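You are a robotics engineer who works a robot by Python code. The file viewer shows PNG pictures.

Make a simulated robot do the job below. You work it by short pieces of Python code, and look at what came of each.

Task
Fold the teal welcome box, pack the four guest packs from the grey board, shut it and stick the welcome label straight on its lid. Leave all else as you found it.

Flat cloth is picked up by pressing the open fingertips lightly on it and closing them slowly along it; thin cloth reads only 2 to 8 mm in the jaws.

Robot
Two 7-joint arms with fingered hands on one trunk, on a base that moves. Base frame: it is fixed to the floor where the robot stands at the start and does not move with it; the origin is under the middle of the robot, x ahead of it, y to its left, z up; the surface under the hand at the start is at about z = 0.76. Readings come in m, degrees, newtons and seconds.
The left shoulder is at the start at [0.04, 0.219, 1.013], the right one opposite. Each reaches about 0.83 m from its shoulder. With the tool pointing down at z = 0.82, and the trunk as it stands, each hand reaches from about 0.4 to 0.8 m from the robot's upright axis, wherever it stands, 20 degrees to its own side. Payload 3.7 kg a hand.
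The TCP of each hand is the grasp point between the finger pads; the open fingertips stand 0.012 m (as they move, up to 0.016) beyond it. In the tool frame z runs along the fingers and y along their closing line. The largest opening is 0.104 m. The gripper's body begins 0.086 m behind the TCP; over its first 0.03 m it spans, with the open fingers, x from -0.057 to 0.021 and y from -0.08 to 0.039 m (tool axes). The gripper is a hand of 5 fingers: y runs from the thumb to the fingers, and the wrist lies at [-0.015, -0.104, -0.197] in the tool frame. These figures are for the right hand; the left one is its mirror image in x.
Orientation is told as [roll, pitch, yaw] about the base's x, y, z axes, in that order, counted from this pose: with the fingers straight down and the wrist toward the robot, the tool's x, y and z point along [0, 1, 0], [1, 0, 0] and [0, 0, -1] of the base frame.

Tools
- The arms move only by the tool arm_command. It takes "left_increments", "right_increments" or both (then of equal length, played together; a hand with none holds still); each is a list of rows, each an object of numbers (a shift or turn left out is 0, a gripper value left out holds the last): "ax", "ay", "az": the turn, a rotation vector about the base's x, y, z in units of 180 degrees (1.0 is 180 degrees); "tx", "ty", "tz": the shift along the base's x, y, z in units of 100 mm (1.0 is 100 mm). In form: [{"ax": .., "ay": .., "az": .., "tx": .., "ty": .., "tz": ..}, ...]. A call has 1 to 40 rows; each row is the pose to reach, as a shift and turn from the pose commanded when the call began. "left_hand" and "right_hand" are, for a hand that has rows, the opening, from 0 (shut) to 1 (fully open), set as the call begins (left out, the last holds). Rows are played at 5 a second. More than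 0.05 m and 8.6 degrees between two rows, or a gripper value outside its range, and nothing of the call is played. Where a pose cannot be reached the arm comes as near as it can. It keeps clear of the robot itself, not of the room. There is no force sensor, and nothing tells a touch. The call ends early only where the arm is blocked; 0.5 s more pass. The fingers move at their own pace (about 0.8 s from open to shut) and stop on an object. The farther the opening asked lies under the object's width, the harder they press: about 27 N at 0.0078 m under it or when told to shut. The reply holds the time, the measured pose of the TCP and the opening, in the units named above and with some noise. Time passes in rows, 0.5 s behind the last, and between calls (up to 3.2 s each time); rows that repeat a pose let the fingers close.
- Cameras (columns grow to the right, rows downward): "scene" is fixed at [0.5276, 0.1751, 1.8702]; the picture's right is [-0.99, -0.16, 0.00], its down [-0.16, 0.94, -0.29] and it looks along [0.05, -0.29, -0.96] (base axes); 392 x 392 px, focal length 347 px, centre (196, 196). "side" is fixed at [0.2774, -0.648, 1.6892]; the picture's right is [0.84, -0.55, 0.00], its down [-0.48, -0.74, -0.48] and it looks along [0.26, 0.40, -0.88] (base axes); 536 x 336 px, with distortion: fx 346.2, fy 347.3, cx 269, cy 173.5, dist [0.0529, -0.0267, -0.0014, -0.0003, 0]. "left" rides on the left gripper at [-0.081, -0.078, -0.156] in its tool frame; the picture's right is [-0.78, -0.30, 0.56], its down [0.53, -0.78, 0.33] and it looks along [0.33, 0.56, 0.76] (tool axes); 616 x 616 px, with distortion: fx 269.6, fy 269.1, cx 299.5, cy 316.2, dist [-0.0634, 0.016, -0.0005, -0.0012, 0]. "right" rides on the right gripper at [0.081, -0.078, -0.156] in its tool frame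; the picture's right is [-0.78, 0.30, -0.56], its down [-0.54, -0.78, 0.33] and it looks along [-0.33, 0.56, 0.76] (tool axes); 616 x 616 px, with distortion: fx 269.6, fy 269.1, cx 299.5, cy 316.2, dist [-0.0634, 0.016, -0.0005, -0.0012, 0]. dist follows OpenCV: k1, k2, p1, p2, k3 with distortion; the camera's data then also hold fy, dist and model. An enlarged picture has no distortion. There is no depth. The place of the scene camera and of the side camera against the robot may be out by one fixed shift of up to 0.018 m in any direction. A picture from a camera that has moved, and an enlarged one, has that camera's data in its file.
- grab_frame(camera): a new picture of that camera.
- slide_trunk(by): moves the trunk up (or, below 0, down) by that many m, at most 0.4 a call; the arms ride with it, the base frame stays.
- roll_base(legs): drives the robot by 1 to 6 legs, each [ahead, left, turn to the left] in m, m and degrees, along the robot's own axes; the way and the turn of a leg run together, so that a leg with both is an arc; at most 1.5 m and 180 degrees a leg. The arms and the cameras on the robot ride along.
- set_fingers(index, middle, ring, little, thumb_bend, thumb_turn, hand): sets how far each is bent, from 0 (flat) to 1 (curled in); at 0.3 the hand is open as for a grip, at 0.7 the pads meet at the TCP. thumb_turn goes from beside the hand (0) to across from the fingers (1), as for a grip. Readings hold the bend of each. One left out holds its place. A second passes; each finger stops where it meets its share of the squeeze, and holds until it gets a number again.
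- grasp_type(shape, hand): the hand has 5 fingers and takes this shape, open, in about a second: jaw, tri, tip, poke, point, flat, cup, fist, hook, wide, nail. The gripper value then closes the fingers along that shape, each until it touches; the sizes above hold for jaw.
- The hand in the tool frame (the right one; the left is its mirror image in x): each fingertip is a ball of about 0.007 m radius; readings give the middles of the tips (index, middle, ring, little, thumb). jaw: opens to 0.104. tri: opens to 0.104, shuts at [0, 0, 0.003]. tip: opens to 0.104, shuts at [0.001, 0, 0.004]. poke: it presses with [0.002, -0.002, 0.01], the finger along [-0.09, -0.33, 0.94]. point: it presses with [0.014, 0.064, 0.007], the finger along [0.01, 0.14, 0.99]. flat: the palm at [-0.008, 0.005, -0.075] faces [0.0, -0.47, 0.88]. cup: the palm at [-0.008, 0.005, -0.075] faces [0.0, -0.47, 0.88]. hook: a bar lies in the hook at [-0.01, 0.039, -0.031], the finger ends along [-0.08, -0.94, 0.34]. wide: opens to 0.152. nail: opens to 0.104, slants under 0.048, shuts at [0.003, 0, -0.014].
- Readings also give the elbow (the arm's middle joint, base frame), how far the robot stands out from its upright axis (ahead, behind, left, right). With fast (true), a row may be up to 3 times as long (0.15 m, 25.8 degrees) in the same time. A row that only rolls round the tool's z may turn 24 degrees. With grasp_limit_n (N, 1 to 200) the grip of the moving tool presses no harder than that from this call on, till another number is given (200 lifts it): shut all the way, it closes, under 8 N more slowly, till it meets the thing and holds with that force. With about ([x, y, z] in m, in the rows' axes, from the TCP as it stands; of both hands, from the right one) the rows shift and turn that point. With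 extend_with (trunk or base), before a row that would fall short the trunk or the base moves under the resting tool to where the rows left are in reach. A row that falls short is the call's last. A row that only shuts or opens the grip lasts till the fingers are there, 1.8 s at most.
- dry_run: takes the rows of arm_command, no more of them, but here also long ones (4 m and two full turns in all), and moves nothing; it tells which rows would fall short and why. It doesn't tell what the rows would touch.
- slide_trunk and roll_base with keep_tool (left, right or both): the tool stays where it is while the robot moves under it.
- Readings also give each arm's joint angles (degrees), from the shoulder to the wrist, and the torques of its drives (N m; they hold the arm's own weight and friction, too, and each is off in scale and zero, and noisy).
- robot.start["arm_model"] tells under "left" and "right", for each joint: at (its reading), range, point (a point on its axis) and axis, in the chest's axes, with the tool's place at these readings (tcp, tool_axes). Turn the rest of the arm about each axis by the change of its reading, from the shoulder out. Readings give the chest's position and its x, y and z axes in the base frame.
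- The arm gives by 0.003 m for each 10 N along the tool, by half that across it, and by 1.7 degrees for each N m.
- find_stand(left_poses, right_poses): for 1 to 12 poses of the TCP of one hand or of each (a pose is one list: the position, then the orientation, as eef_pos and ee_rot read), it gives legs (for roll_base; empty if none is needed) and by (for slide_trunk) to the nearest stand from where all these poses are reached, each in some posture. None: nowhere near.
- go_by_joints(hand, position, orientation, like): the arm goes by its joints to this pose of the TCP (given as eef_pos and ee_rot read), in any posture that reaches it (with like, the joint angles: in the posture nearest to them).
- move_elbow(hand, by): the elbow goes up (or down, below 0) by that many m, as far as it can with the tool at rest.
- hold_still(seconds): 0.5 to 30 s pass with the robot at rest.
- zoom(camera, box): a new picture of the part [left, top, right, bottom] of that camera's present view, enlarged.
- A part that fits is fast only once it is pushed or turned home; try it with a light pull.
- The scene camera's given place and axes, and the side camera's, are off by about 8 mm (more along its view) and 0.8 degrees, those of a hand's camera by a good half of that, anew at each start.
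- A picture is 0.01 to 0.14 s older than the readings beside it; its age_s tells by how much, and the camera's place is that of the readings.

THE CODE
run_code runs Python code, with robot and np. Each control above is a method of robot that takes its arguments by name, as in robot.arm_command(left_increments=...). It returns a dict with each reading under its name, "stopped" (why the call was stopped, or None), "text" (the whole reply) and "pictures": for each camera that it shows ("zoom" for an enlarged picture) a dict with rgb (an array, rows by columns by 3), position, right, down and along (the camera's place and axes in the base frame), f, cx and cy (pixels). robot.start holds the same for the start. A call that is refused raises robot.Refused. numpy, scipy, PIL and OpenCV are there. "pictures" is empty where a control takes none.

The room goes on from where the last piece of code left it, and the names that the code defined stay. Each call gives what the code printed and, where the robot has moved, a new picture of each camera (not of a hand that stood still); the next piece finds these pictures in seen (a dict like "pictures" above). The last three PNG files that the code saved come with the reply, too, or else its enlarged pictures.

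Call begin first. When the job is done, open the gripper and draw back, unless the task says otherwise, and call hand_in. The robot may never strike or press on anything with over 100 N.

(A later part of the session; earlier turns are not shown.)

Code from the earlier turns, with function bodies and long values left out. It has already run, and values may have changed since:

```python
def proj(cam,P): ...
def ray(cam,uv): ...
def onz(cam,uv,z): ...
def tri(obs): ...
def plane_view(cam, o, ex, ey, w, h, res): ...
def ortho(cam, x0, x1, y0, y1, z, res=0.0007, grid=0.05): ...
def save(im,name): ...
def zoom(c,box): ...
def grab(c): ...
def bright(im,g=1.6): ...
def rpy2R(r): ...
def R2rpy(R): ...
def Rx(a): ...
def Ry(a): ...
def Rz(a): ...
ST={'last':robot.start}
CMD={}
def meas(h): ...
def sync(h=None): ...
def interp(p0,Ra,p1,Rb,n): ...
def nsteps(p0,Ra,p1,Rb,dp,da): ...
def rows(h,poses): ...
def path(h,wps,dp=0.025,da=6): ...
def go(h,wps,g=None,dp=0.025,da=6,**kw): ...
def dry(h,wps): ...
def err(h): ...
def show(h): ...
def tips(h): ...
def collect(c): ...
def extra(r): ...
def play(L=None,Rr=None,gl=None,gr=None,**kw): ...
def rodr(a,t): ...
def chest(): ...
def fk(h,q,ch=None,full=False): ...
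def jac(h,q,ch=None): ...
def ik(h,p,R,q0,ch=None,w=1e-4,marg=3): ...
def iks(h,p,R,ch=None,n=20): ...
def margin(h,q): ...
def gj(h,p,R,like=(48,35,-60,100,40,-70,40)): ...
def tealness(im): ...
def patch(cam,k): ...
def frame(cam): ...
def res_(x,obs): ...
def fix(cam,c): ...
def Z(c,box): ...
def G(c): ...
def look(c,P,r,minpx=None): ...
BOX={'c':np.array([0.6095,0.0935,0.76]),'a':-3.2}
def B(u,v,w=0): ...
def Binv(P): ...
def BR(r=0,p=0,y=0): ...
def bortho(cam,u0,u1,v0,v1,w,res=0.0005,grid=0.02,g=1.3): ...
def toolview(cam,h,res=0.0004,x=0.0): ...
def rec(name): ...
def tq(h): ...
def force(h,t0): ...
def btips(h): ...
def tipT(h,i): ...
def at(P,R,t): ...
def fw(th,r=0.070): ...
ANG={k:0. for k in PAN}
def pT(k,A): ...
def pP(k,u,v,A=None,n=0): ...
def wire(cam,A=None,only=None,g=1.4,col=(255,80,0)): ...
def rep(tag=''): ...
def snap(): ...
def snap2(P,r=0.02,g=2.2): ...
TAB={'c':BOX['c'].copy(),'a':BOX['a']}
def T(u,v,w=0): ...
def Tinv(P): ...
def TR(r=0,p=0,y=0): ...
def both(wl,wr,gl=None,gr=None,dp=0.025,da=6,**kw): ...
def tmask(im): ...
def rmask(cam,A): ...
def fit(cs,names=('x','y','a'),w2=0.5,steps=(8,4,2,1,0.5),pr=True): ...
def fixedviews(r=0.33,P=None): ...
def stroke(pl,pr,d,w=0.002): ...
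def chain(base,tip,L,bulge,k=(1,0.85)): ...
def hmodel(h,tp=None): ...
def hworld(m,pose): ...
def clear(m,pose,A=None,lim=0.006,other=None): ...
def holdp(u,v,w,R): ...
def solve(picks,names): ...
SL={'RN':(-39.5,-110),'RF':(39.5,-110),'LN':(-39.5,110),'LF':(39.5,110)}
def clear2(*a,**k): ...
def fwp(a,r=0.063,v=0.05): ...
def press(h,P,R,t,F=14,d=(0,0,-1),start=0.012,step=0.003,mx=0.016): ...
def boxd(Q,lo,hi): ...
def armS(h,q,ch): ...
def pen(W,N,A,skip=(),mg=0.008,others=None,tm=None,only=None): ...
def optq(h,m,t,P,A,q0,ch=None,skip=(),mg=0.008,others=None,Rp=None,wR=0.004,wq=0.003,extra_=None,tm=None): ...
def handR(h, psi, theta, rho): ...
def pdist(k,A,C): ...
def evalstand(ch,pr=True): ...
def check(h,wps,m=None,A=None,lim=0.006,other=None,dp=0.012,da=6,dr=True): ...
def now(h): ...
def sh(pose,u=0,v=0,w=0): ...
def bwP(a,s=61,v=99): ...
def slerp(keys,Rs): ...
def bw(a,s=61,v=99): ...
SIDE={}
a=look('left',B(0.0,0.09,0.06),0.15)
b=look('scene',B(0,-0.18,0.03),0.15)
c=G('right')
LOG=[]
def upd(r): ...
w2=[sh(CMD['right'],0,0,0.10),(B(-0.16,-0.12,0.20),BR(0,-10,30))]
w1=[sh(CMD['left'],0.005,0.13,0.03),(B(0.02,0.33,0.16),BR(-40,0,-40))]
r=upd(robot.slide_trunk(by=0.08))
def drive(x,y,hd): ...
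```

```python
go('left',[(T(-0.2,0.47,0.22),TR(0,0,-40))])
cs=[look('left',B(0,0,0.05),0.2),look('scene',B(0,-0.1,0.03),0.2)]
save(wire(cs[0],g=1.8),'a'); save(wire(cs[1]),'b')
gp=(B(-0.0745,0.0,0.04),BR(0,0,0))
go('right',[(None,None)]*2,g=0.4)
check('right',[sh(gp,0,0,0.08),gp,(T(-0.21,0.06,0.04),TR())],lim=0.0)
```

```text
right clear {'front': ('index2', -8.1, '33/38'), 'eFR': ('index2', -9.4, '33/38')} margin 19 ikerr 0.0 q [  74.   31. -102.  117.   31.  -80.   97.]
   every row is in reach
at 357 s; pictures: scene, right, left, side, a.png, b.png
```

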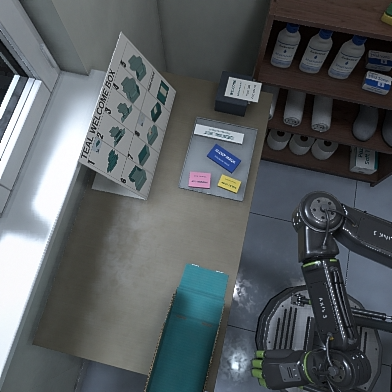

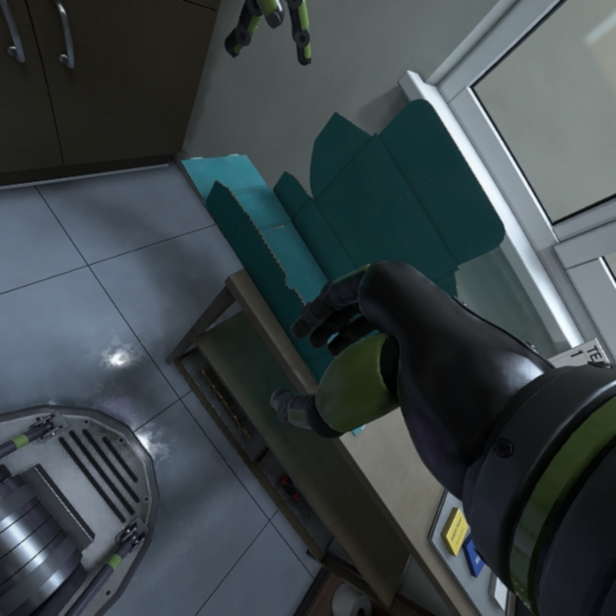

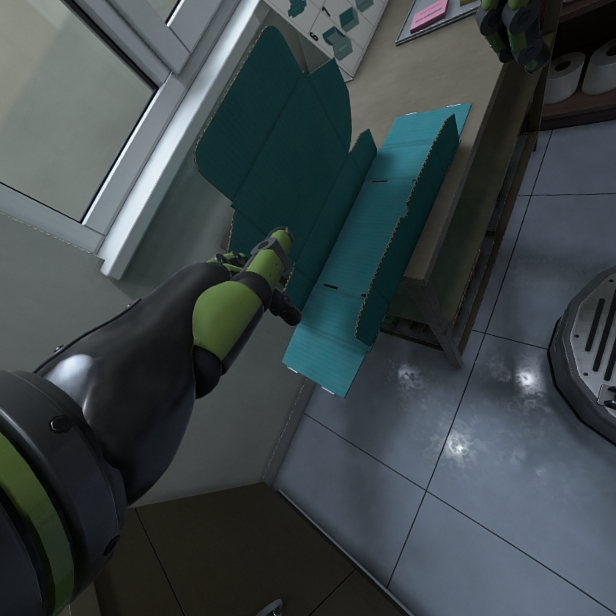

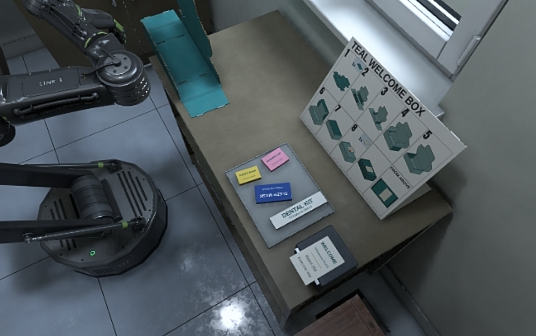

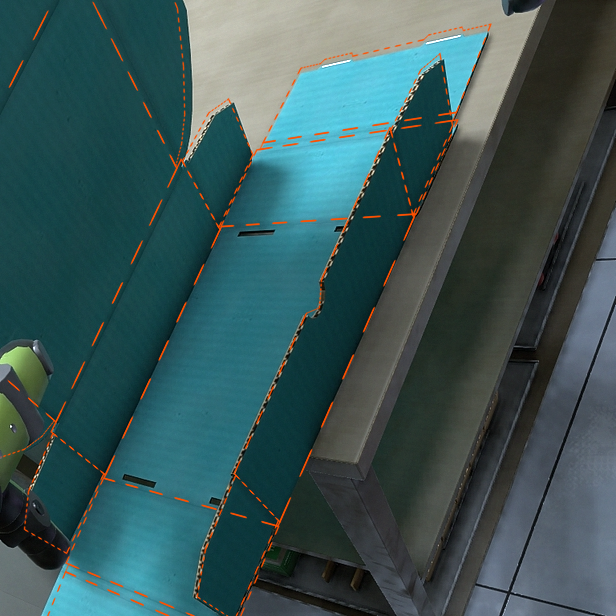

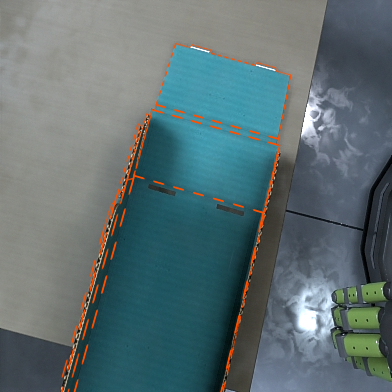

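```python
go('right',[sh(gp,0,0,0.08),gp],dp=0.02)
go('right',[(None,None)]*5,g=0.0,grasp_limit_n=20); show('right'); print(ST['last']['right_fingertips'])
def carry(h,c,a):
    p,R=CMD[h]; M=Rz(a-BOX['a']); return (np.array(c)+M@(p-BOX['c']),M@R)
mid=carry('right',T(-0.10,0.15),TAB['a']); end=carry('right',T(-0.138,0.06),TAB['a'])
go('right',[mid,end],dp=0.008); BOX['c']=T(-0.138,0.06); BOX['a']=TAB['a']; ANG['oL']=0
cs=[look('left',B(0,0,0.05),0.2),look('scene',B(0,0,0.03),0.28)]
save(wire(cs[0],g=1.8),'a'); save(wire(cs[1]),'b')
```

```text
right pos [0.4626, 0.337, 0.7998] rot [-0.1, -0.2, -5.0] err mm [ 0.1 -0.8 -0.2] deg [-0.1 -0.2  0. ] open 0.0 bend [0.7, 0.71, 0.71, 0.72, 0.7, 1.0] q [69.4, -1.9, -93.5, 81.4, 32.4, -83.5, 90.7]
[[0.0081, 0.005, 0.0036], [-0.0098, 0.0053, 0.0028], [-0.0274, 0.0045, -0.0002], [-0.0412, 0.0025, -0.0124], [0.0015, -0.0075, 0.0028]]
at 368 s; pictures: scene, right, side, a.png, b.png
```

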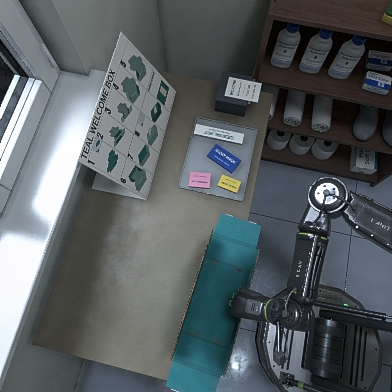

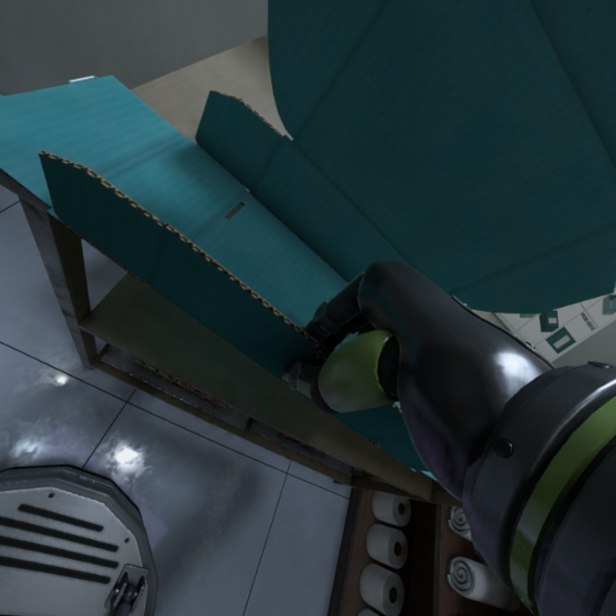

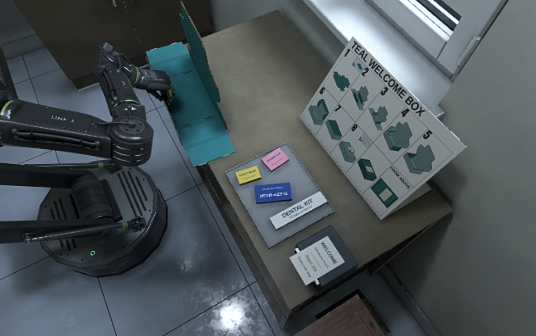

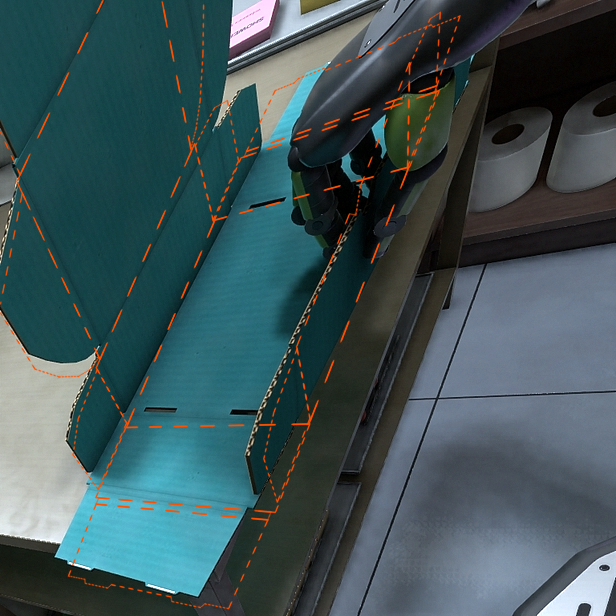

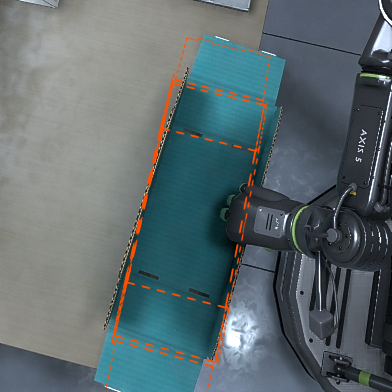

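```python
a,b=cs
solve([(a,'base',SL['LF'],(160,410)),(a,'base',SL['RF'],(267,203)),(b,'base',SL['LF'],(148,275)),(b,'base',SL['LN'],(199,293)),(b,'iR',(39,-271),(222,39)),(b,'iR',(-39,-271),(269,55)),(a,'iL',(39,271),(81,566)),(a,'iL',(-39,271),(160,588))],['x','y','a'])
go('right',[carry('right',T(-0.138,0.06),TAB['a']+1.5)],dp=0.004,da=1.5)
go('right',[(None,None)]*3,g=0.35); go('right',[sh(CMD['right'],0,0,0.09)],dp=0.02)
BOX['c']=T(-0.138,0.06); BOX['a']=TAB['a']
cs=[look('left',B(0,0,0.05),0.2),look('scene',B(0,0,0.03),0.28)]
save(wire(cs[0],g=1.8),'a'); save(wire(cs[1]),'b')
```

```text
box in T [-140.    52.8    0. ] rot -5.21 {} res mm [0.9 2.3 0.6 1.  0.5 2.7 1.6 2.6]
at 373 s; pictures: scene, right, side, a.png, b.png
```

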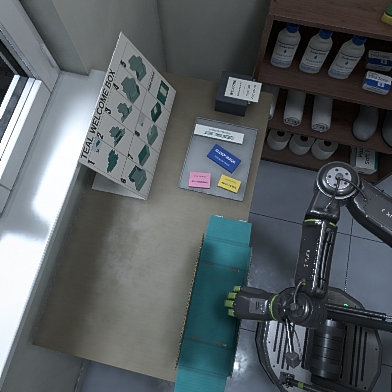

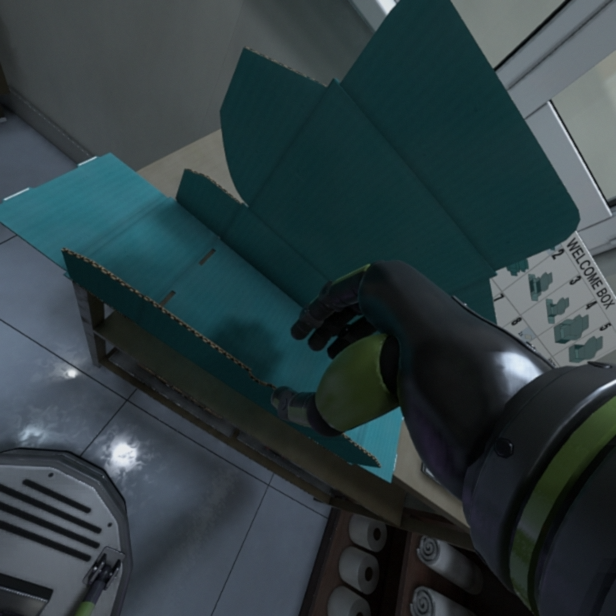

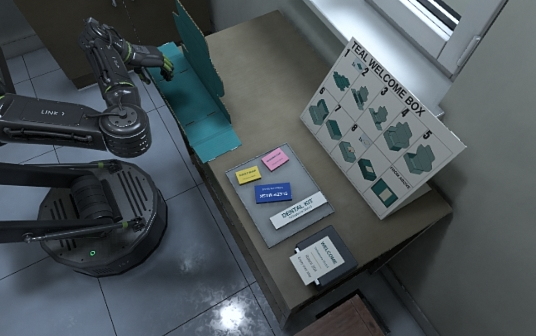

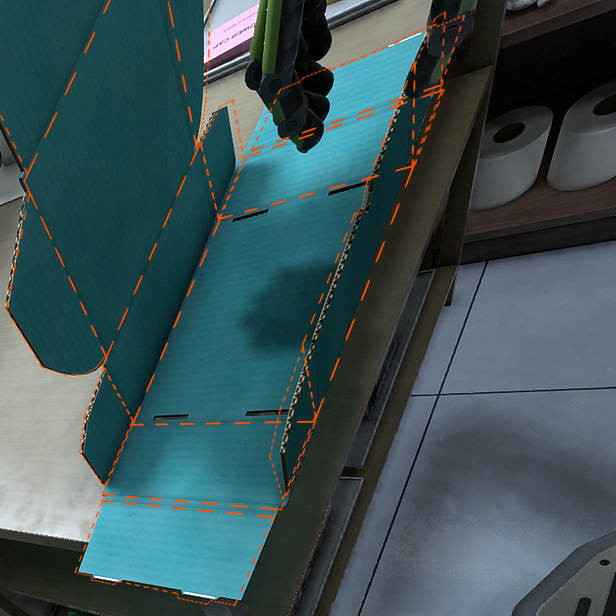

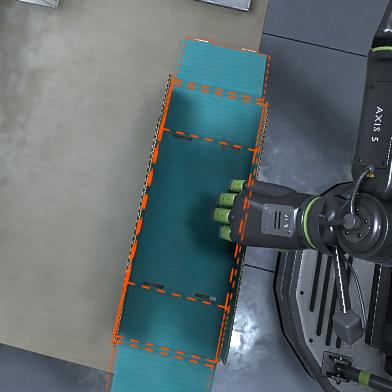

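```python
go('right',[(T(-0.22,-0.05,0.2),TR(0,0,35))])
go('left',[(T(-0.22,0.33,0.2),TR(0,0,-35))])
drive(-0.045,0.19,-3.2)
for h in('left','right'): upd(robot.grasp_type(shape='point',hand=h))
upd(robot.set_fingers(hand='left',index=0.05)); upd(robot.hold_still(seconds=1))
for h in('left','right'): print(ST['last'][h+'_fingertips'],ST['last'][h+'_bend'])
cs=[look('left',B(0,0.03,0.05),0.19),look('right',B(0,-0.03,0.05),0.19),look('scene',B(0,0,0.03),0.2)]
ANG['front']=88
save(wire(cs[0],g=1.8),'a'); save(wire(cs[1],g=1.8),'b'); save(wire(cs[2]),'c')
```

```text
[] [-0.0476, 0.1912, -3.2] [-0.0438, 0.1887, 1.1456]
[[-0.0113, 0.0913, -0.0196], [0.0104, -0.0068, -0.0567], [0.0248, -0.0102, -0.0636], [0.0376, -0.0102, -0.0656], [-0.0183, 0.0306, -0.0271]] [0.05, 1.0, 1.0, 1.0, 0.99, 0.87]
[[0.0144, 0.062, -0.0005], [-0.0094, -0.0065, -0.0567], [-0.0244, -0.0102, -0.0628], [-0.037, -0.0101, -0.0677], [0.0177, 0.0306, -0.0272]] [0.29, 1.0, 1.0, 1.0, 0.99, 0.87]
at 384 s; pictures: scene, right, left, side, a.png, b.png, c.png
```

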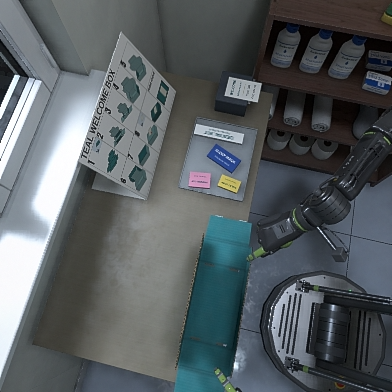

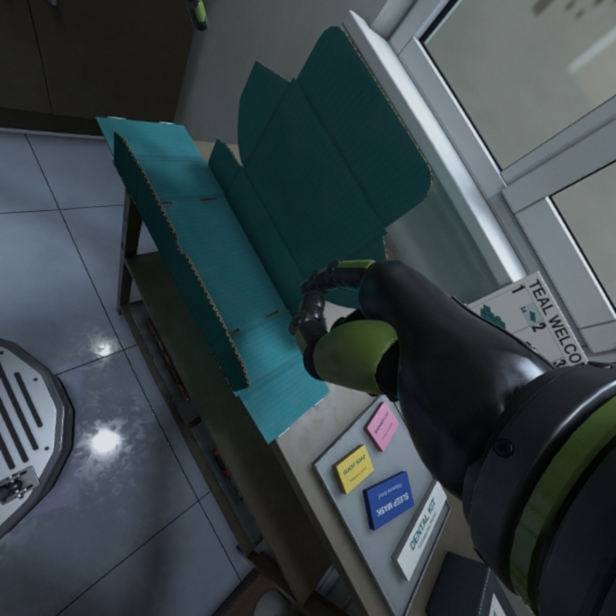

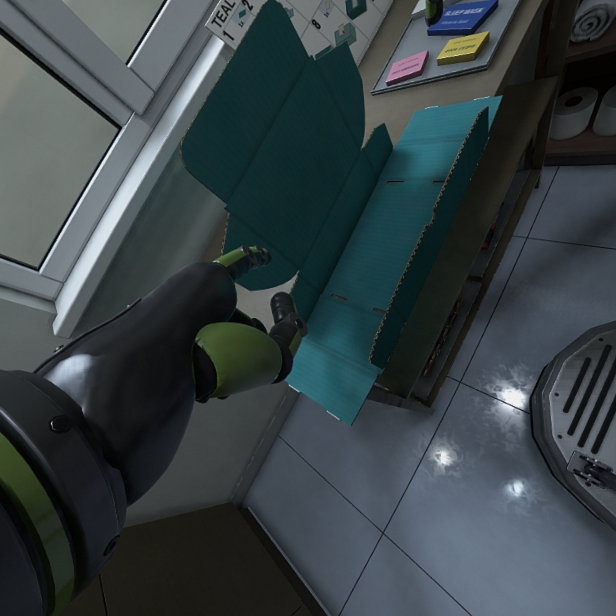

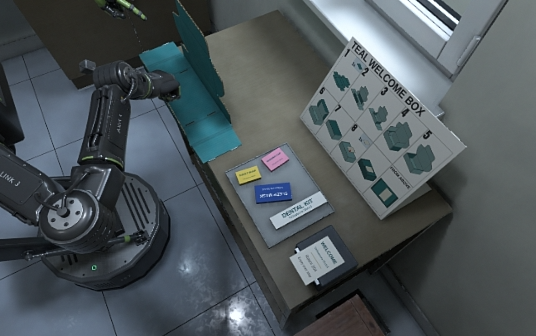

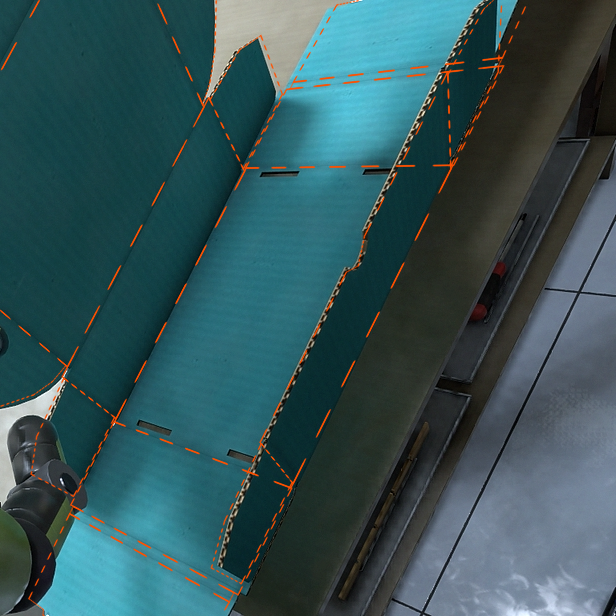

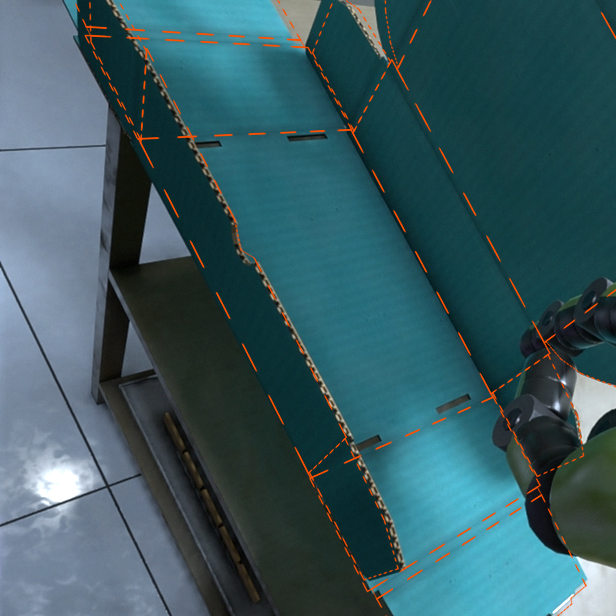

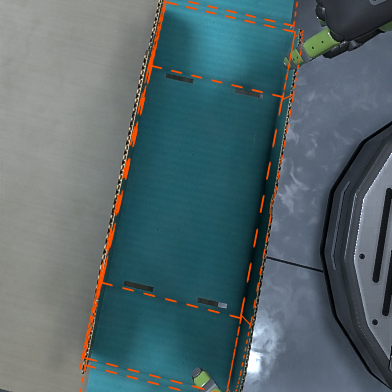

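```python
a,b,c=cs
solve([(a,'base',SL['LF'],(154,429)),(a,'base',SL['RF'],(279,174)),(b,'base',SL['LF'],(307,138)),(b,'base',SL['RF'],(453,404)),(c,'base',SL['LF'],(138,287)),(c,'base',SL['LN'],(212,303)),(c,'base',SL['RF'],(180,78)),(c,'base',SL['RN'],(249,94)),
(a,'front',(-147.5,-11),(364,236)),(a,'front',(-147.5,11),(345,270)),(b,'front',(-147.5,11),(236,226)),(b,'front',(-147.5,-11),(255,262)),(a,'eBR',(145.5,-113),(208,97)),(b,'eBL',(145.5,113),(386,60))],['x','y','a','front','back'])
mL=hmodel('left');mR=hmodel('right'); IL=tipT('left',0); IX=tipT('right',0)
def earP(k,a,r=52,s=28):
    su=-1 if k[1]=='F' else 1; sv=1 if k[2]=='L' else -1
    return pP(k,su*(74.5+s),sv*(113+r),{k:a},n=-2-8)
def plan(h,m,t,items,skip=('index3',),others=None,mg=0.006,q=None,side=None,pr=True,**kw):
    global SIDE
    SIDE=side or {}; q=np.array(ST['last'][h+'_joint angles'],float) if q is None else q; out=[]
    for key,P,A,Rp in items:
        q,_=ik(h,P-Rp@t,Rp,q,marg=10)
        q,pose,e1,c_=optq(h,m,t,P,A,q,skip=skip,Rp=Rp,mg=mg,others=others,**kw); out.append((key,q,pose))
        if pr: print(key,q.round(0),(R2rpy(pose[1])-[0,0,BOX['a']]).round(0),round(e1,1),round(c_,1),clear2(m,pose,A))
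    SIDE={}; return out
RH=BR(0,0,50); hold=at(B(0.015,-0.03,0.009),RH,IX); print(clear2(mR,hold,lim=0.012)); HW_=hworld(mR,hold)[0]
pBL=plan('left',mL,IL,[(a_,earP('eBL',a_),{'eBL':a_},BR(0,5,y_)) for a_,y_ in((0,-80),(30,-80),(60,-80),(90,-75),(115,-70),(135,-65))],others=HW_,side={'eBL':-1})
pFL=plan('left',mL,IL,[(a_,earP('eFL',a_),{'eFL':a_,'eBL':92},BR(0,5,y_)) for a_,y_ in((0,-25),(30,-35),(60,-55),(90,-75),(115,-85),(135,-90))],others=HW_,side={'eFL':-1})
```

```text
box in T [-138.7   59.9    0. ] rot 1.1 {'front': 88.8, 'back': 89.3} res mm [0.9 1.8 1.6 1.  0.8 0.5 0.9 0.5 1.4 1.3 1.6 1.1 3.3 0.2]
{'base': (('index3',), 0.0), 'TABLE': (('index3',), 2.0)}
0 [ 69.  17. -44.  24.  67. -93. -52.] [-20.  23. -64.] 0.2 3.5 {'eBL': (('index3',), 1.0)}
30 [ 55.  26. -34.  39.  80. -88. -71.] [-13.   1. -74.] 0.1 1.5 {'eBL': (('index3',), 1.0)}
60 [ 46.  31. -33.  61.  78. -83. -68.] [ -3.   1. -79.] 0.0 0.5 {'eBL': (('index3',), 1.0)}
90 [ 41.  33. -34.  75.  73. -80. -56.] [ -0.   4. -75.] 0.0 0.1 {'eBL': (('index3',), 1.0)}
115 [ 39.  32. -34.  81.  68. -77. -46.] [ -0.   4. -70.] 0.0 0.1 {'eBL': (('index3',), 1.0)}
135 [ 38.  33. -37.  85.  66. -72. -38.] [  1.   3. -65.] 0.0 0.3 {'eBL': (('index3',), 1.0)}
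0 [  9.  70. -44. 123.  43. -32.  24.] [ -6.  -7. -34.] 0.0 2.4 {'eFL': (('index3',), 1.0)}
30 [ 21.  62. -44. 122.  47. -55.  17.] [  0.   3. -35.] 0.0 0.3 {'eFL': (('index3',), 1.0)}
60 [ 30.  55. -44. 106.  70. -59. -19.] [ -0.   4. -55.] 0.0 0.2 {'eFL': (('index3',), 1.0)}
90 [ 41.  45. -46.  88.  81. -70. -48.] [ -0.   4. -75.] 0.0 0.1 {'eFL': (('index3',), 1.0)}
115 [ 46.  39. -49.  79.  85. -75. -58.] [ -1.   3. -84.] 0.0 0.2 {'eFL': (('index3',), 1.0)}
135 [ 48.  35. -50.  75.  87. -78. -62.] [ -3.   2. -89.] 0.0 0.5 {'eFL': (('index3',), 1.0)}
at 384 s; pictures: none, as the robot has not moved
```

```python
def arcf(pl,Pf,t):
    f=slerp([e[0] for e in pl],[e[2][1] for e in pl]); return lambda a:at(Pf(a),f(a),t)
fBL=arcf(pBL,lambda a:earP('eBL',a),IL)
s0=sh(fBL(0),0.008,0,0)
ap=[(sh(s0,-0.08,0.10,0.10)[0],BR(0,10,-60)),sh(s0,0,0.06,0.05),s0]
check('left',ap,other=HW_); check('right',[sh(hold,-0.02,0,0.13),sh(hold,0,0,0.02)])
go('right',[sh(hold,-0.02,0,0.13),sh(hold,0,0,0.02)]); press('right',B(0.015,-0.03,0.009),RH,IX,13)
go('left',ap,dp=0.02); show('left'); print(btips('left')[0])
save(wire(look('right',B(0.04,0.13,0.04),0.1),g=2),'a')
```

```text
left clear {} margin 6 ikerr 0.0021 q [ 75.  11. -49.   8.  71. -90. -60.]
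   left hand would fall short: row 4 (row 4: the arm is stretched; short by 0.004 m and 1.0 degrees; the last pose is in reach with the trunk moved by -0.05 m; with extend_with the robot looks for a place from which the rows are in reach)
right clear {} margin 18 ikerr 0.0 q [ 70.  40. -92.  94.  68. -40.   8.]
   every row is in reach
press right depth 0.0127 F [-5.1 -5.8 18.6] tip [ 18.1 -26.2   8.1] [0.28, 1.0, 1.0, 1.0, 1.0, 0.87]
left pos [0.5365, 0.4107, 0.8054] rot [-19.9, 23.3, -66.2] err mm [-1.8  1.4  0.1] deg [ 0.2 -0.1 -0. ] open 0.0457 bend [0.05, 1.0, 1.0, 1.0, 0.99, 0.87] q [73.9, 12.0, -44.9, 9.5, 66.5, -90.4, -59.6]
[ 90.9 166.4  29.7]
at 395 s; pictures: scene, right, left, side, a.png
```

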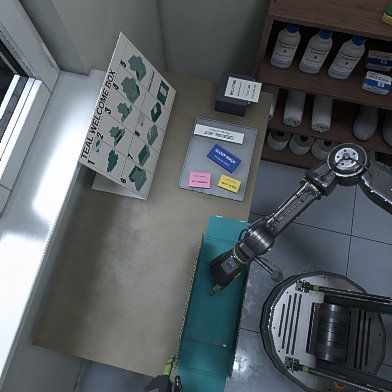

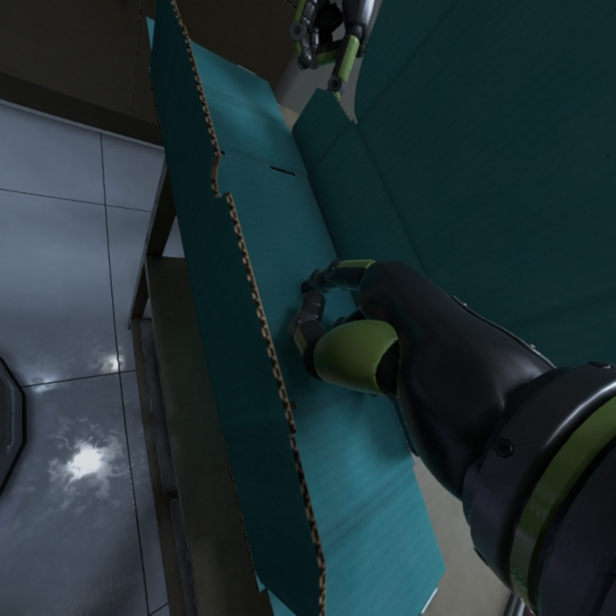

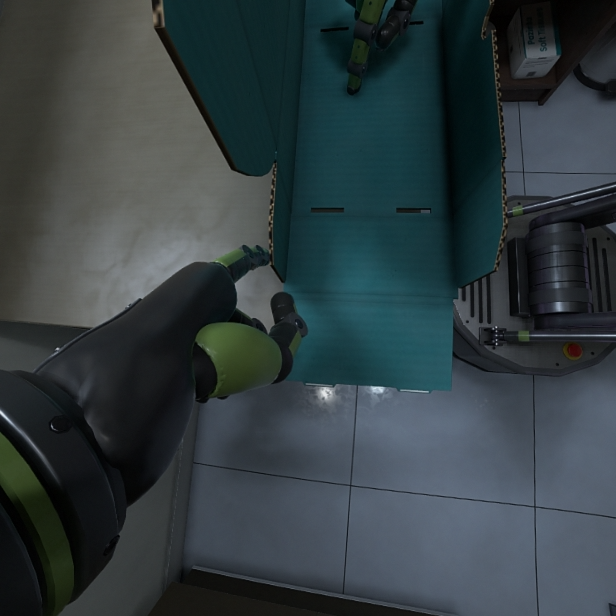

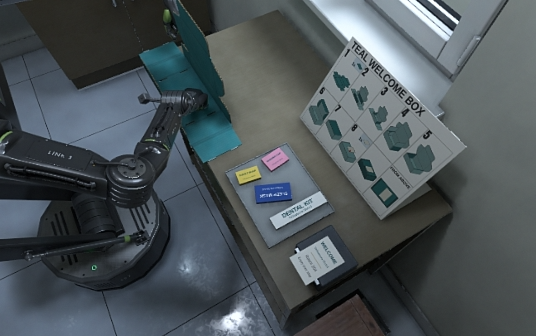

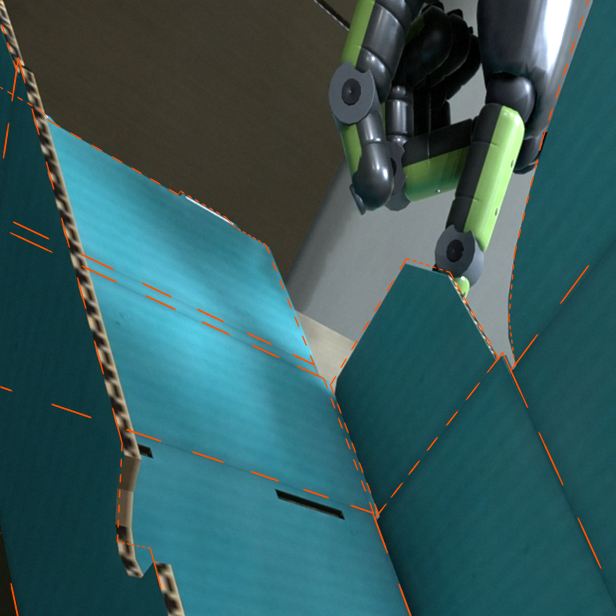

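```python
go('left',[fBL(a_) for a_ in range(0,61,6)],dp=0.01); print(err('left')[0],btips('left')[0])
save(wire(look('left',B(0.03,0.11,0.03),0.09),{'eBL':60},g=2),'a')
go('left',[fBL(a_) for a_ in range(66,133,6)],dp=0.01); print(err('left')[0],btips('left')[0])
save(wire(look('left',B(0.03,0.09,0.03),0.09),{'eBL':132},g=2),'b')
go('left',[fBL(a_) for a_ in range(124,69,-9)],dp=0.012)
go('left',[sh(CMD['left'],-0.02,0.05,0.03)])
c=look('left',B(0.02,0.1,0.03),0.1); save(wire(c,{'eBL':90},g=2),'c')
```

```text
[0.2056 0.8523 1.3979] [ 38.3 145.5  35.3]
[ 0.3584  0.9177 -1.046 ] [33.8 88.4 30.6]
at 404 s; pictures: scene, left, side, a.png, b.png, c.png
```

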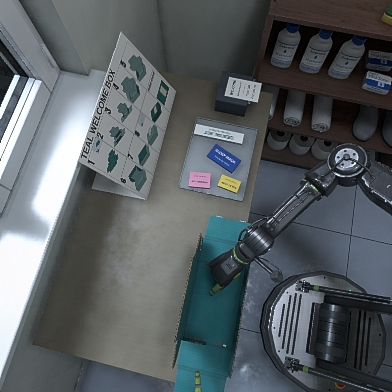

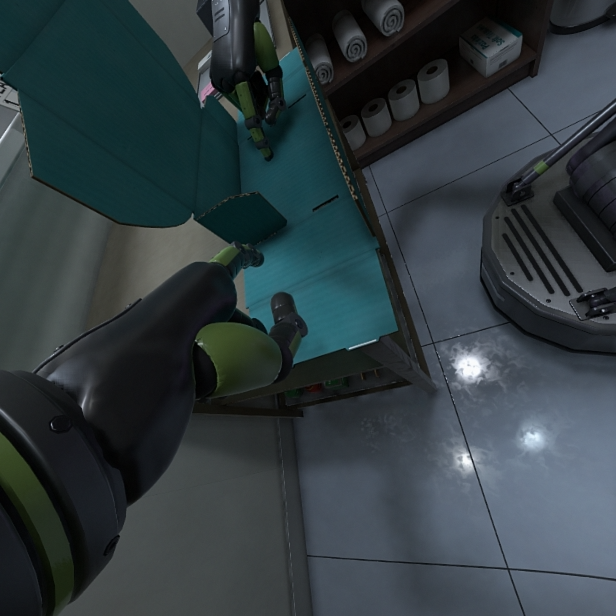

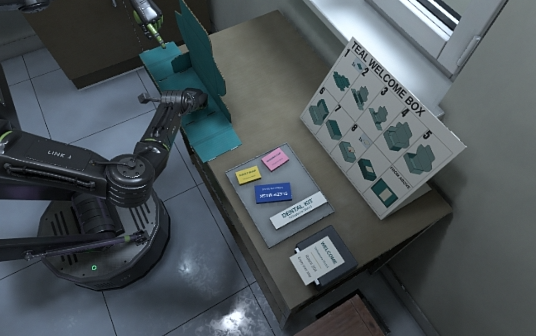

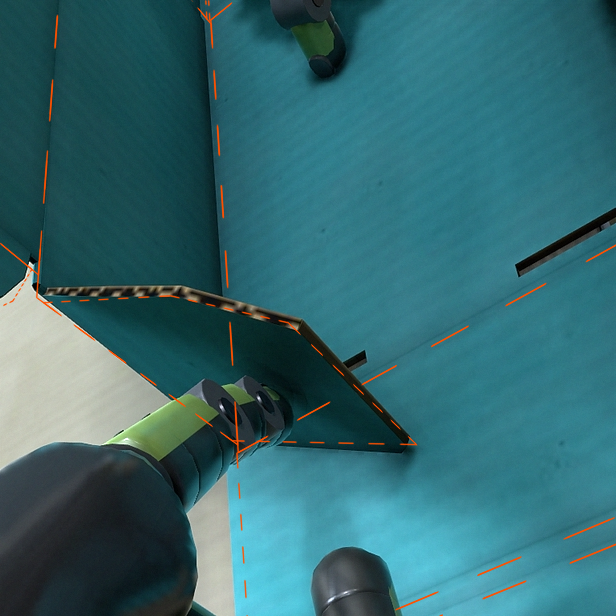

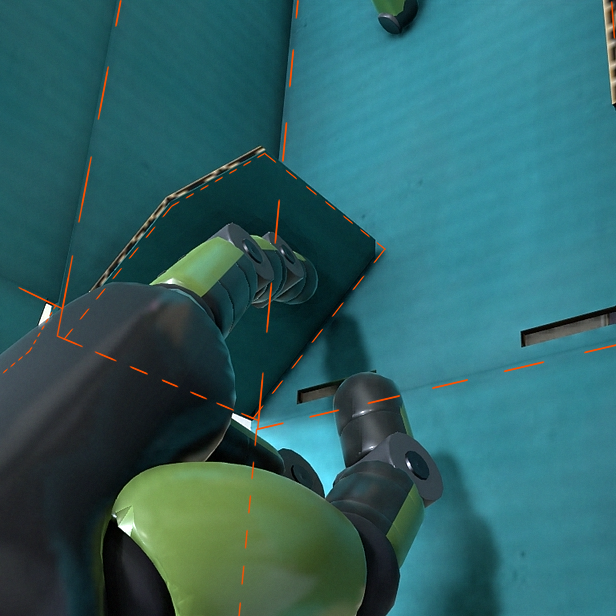

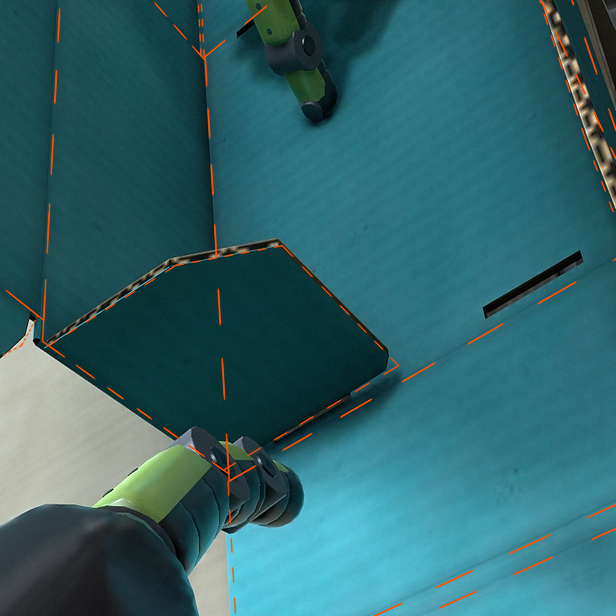

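```python
ANG['eBL']=91
fFL=arcf(pFL,lambda a:earP('eFL',a),IL)
s0=sh(fFL(0),-0.008,0,0)
ap=[sh(CMD['left'],0,0.04,0.06),sh(s0,0.0,0.05,0.08),sh(s0,-0.003,0.02,0.02),s0]
check('left',ap,other=now('right'))
go('left',ap,dp=0.02); print(btips('left')[0])
go('left',[fFL(a_) for a_ in range(0,61,6)],dp=0.01); print(err('left')[0],btips('left')[0])
save(wire(look('right',B(-0.04,0.12,0.03),0.09),{'eFL':60},g=2),'a')
go('left',[fFL(a_) for a_ in range(66,133,6)],dp=0.01); print(err('left')[0],btips('left')[0])
save(wire(look('left',B(-0.03,0.09,0.03),0.09),{'eFL':132},g=2),'b')
go('left',[fFL(a_) for a_ in range(124,69,-9)],dp=0.012)
go('left',[sh(CMD['left'],0,0.05,0.03)])
c=look('left',B(0.0,0.1,0.03),0.11); save(wire(c,{'eFL':90},g=2),'c')
```

```text
left clear {'eFL': ('index3', 5.5, '31/31')} margin 14 ikerr 0.0 q [-13.  48. -10. 124.  50. -51.  -2.]
   every row is in reach
[-88.7 169.3  29.4]
[ 1.8998  2.1029 -0.3276] [-28.1 153.1  31.9]
[0.4328 1.2205 1.1286] [-23.4  86.9  33.3]
at 417 s; pictures: scene, right, left, side, a.png, b.png, c.png
```

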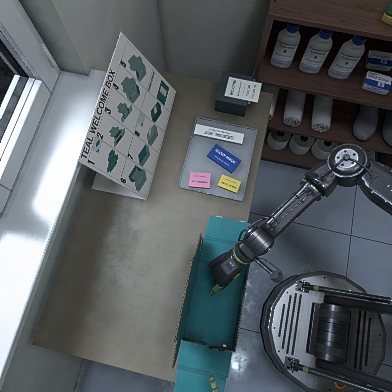

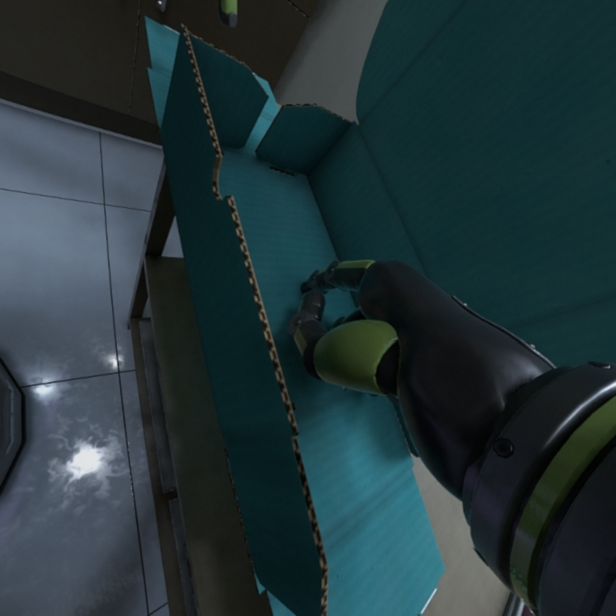

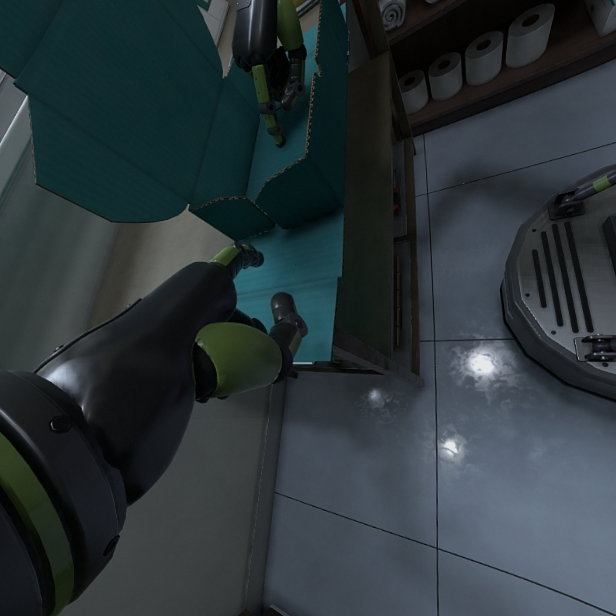

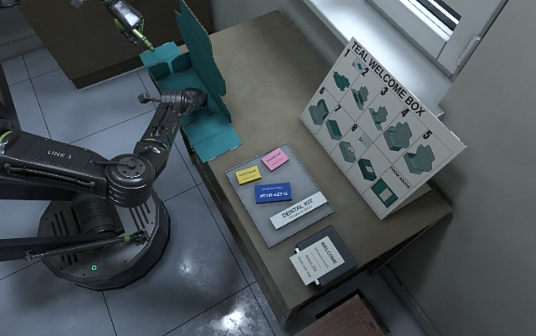

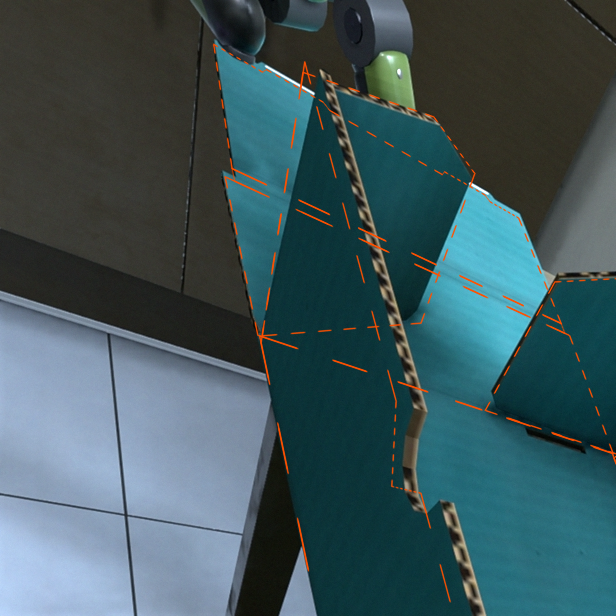

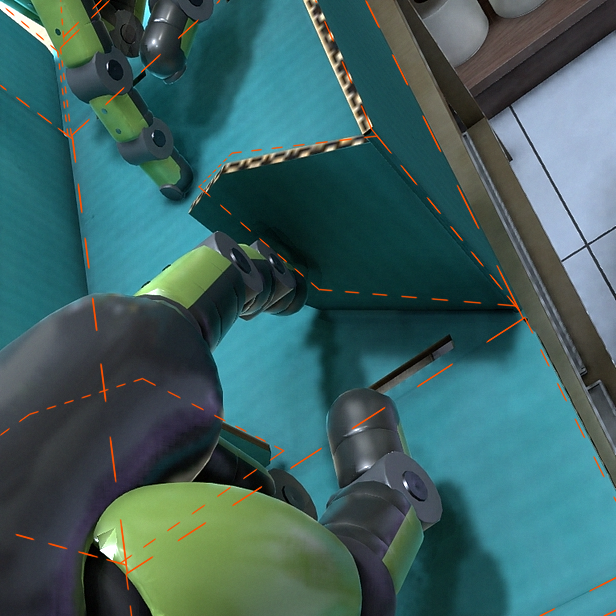

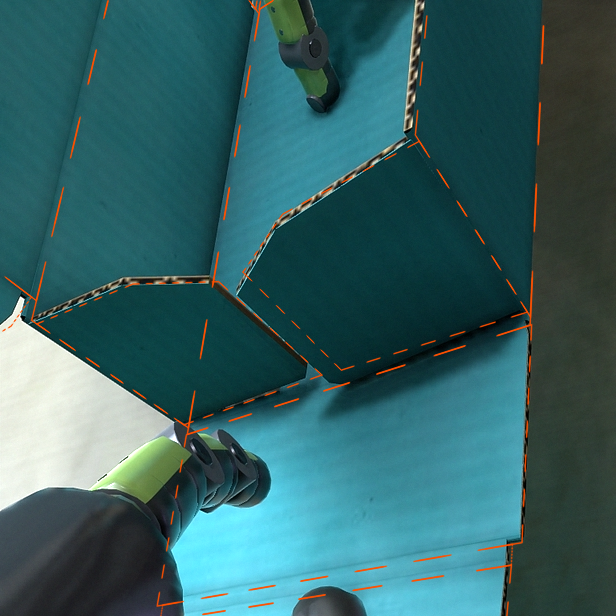

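```python
ANG['front']=90.3
go('left',[fFL(80)]+[fFL(a_) for a_ in (90,100,110,120,128,134,137)]+[fFL(a_) for a_ in range(124,69,-9)],dp=0.012)
go('left',[sh(CMD['left'],0,0.05,0.03)])
c=look('left',B(0.0,0.1,0.03),0.11); ANG['eFL']=92; save(wire(c,g=2),'a')
go('left',[sh(CMD['left'],-0.03,0.02,0.10)])
go('right',[sh(CMD['right'],0,0,0.03),sh(CMD['right'],-0.02,-0.02,0.11),(B(-0.06,-0.25,0.15),BR(0,5,55))],dp=0.02)
upd(robot.set_fingers(hand='right',index=0.05)); upd(robot.set_fingers(hand='left',index=0.29)); upd(robot.hold_still(seconds=0.5))
mL=hmodel('left');mR=hmodel('right'); IL=tipT('left',0); IX=tipT('right',0); print(IL,IX)
LH=BR(0,0,-50); hold=at(B(0.02,0.015,0.009),LH,IL); print(clear2(mL,hold,lim=0.012)); HW_=hworld(mL,hold)[0]
pBR=plan('right',mR,IX,[(a_,earP('eBR',a_),{'eBR':a_},BR(0,5,-y_)) for a_,y_ in((0,-80),(30,-80),(60,-80),(90,-75),(115,-70),(135,-65))],others=HW_,side={'eBR':-1})
pFR=plan('right',mR,IX,[(a_,earP('eFR',a_),{'eFR':a_,'eBR':92},BR(0,5,-y_)) for a_,y_ in((0,-25),(30,-35),(60,-55),(90,-75),(115,-85),(135,-90))],others=HW_,side={'eFR':-1})
fBR=arcf(pBR,lambda a:earP('eBR',a),IX); s0=sh(fBR(0),0.008,0,0)
ap=[(sh(s0,-0.06,-0.08,0.10)[0],BR(0,15,55)),sh(s0,0,-0.035,0.045),s0]
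check('right',ap,other=HW_); check('left',[sh(hold,-0.02,0,0.13),sh(hold,0,0,0.02)])
```

```text
[-0.0057  0.0621  0.0009] [ 0.0096  0.091  -0.0173]
{'base': (('index3',), 0.0), 'eBL': (('little3',), 11.1), 'TABLE': (('index3',), 2.0)}
0 [ 79.  15. -88.  23.  98. -88. -35.] [18. 36. 51.] 0.5 5.5 {'eBR': (('index3',), 1.0)}
30 [ 67.  28. -71.  31. 111. -79. -77.] [12.  2. 74.] 0.1 1.7 {'eBR': (('index3',), 1.0)}
60 [ 64.  39. -73.  59. 103. -67. -72.] [ 0.  5. 80.] 0.0 0.0 {'eBR': (('index3',), 1.0)}
90 [ 63.  42. -74.  71. 100. -61. -58.] [ 0.  5. 75.] 0.0 0.0 {'eBR': (('index3',), 1.0)}
115 [ 62.  43. -76.  77.  95. -57. -47.] [-0.  5. 70.] 0.0 0.0 {'eBR': (('index3',), 1.0)}
135 [ 62.  42. -77.  80.  90. -54. -37.] [-0.  5. 65.] 0.0 0.0 {'eBR': (('index3',), 1.0)}
0 [ 52.  73. -86. 123.  47. -35.  36.] [ 7.  2. 29.] 0.0 1.4 {'eFR': (('index3',), 1.0)}
30 [ 58.  68. -86. 118.  53. -43.  25.] [ 0.  5. 35.] 0.0 0.0 {'eFR': (('index3',), 1.0)}
60 [ 60.  61. -82. 102.  82. -44. -20.] [ 0.  5. 55.] 0.0 0.0 {'eFR': (('index3',), 1.0)}
90 [ 61.  50. -77.  84.  98. -56. -52.] [-0.  5. 75.] 0.0 0.0 {'eFR': (('index3',), 1.0)}
115 [ 63.  43. -77.  77. 101. -63. -63.] [ 0.  5. 85.] 0.0 0.0 {'eFR': (('index3',), 1.0)}
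135 [ 63.  40. -77.  73. 103. -65. -67.] [ 1.  4. 90.] 0.0 0.2 {'eFR': (('index3',), 1.0)}
right clear {} margin 6 ikerr 0.0012 q [ 79.   8. -90.   8. 100. -89. -43.]
   every row is in reach
left clear {} margin 32 ikerr 0.0 q [ 39.  26. -47.  95.  48. -67.  -4.]
   every row is in reach
at 432 s; pictures: scene, right, left, side, a.png
```

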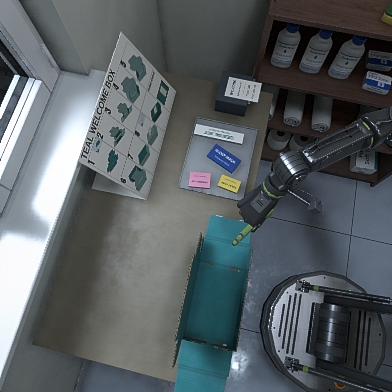

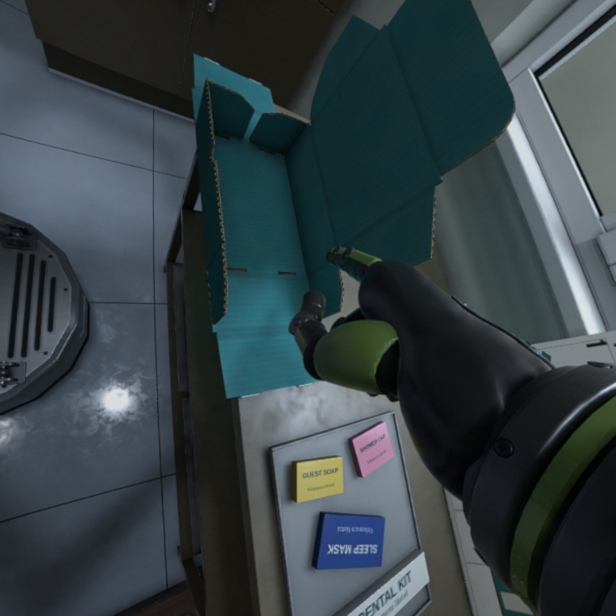

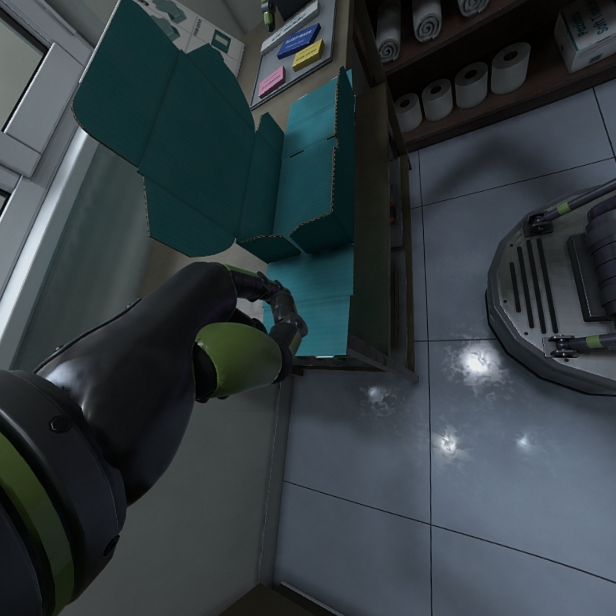

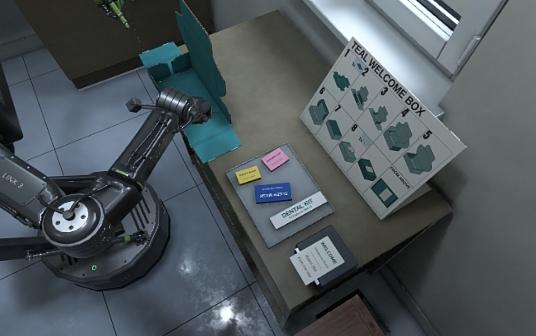

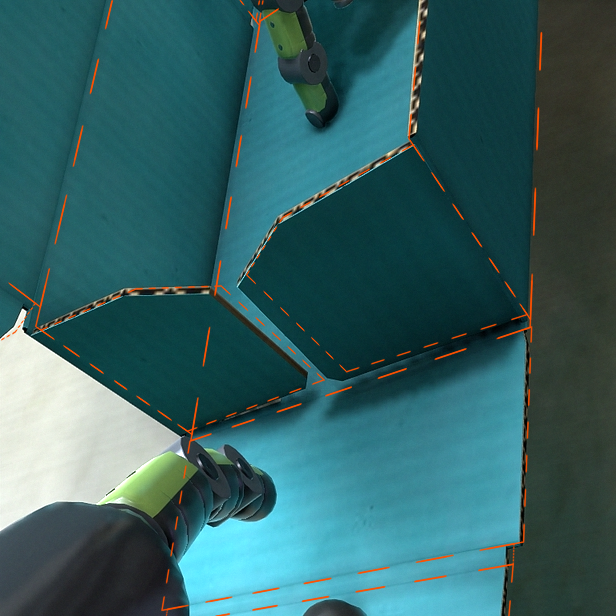

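```python
ANG['eFL']=91;ANG['eBL']=90
go('left',[sh(hold,-0.02,0,0.13),sh(hold,0,0,0.02)]); press('left',B(0.02,0.015,0.009),LH,IL,12)
go('right',ap,dp=0.02); show('right'); print(btips('right')[0])
save(wire(look('left',B(0.04,-0.13,0.04),0.1),g=2),'a')
go('right',[fBR(a_) for a_ in range(0,133,6)]+[fBR(135)],dp=0.01); print(err('right')[0],btips('right')[0])
save(wire(look('right',B(0.03,-0.09,0.03),0.09),{'eBR':135},g=2),'b')
go('right',[fBR(a_) for a_ in range(124,69,-9)],dp=0.012)
go('right',[sh(CMD['right'],-0.02,-0.05,0.03)])
c=look('right',B(0.02,-0.1,0.03),0.1); save(wire(c,{'eBR':92},g=2),'c')
```

```text
press left depth 0.0108 F [-0.3  0.8 13.8] tip [23.3 14.5  7. ] [0.26, 1.0, 1.0, 1.0, 0.99, 0.87]
right pos [0.5087, -0.0714, 0.8262] rot [17.3, 36.2, 49.0] err mm [ 1.3  2.3 -1.6] deg [-0.3 -0.1  0.1] open 0.046 bend [0.04, 1.0, 1.0, 1.0, 1.0, 0.87] q [78.8, 9.9, -85.6, 13.3, 95.6, -88.9, -39.5]
[  94.  -162.7   28.1]
[1.36   1.2419 0.1952] [ 43.9 -75.9  42.9]
at 453 s; pictures: scene, right, left, side, a.png, b.png, c.png
```

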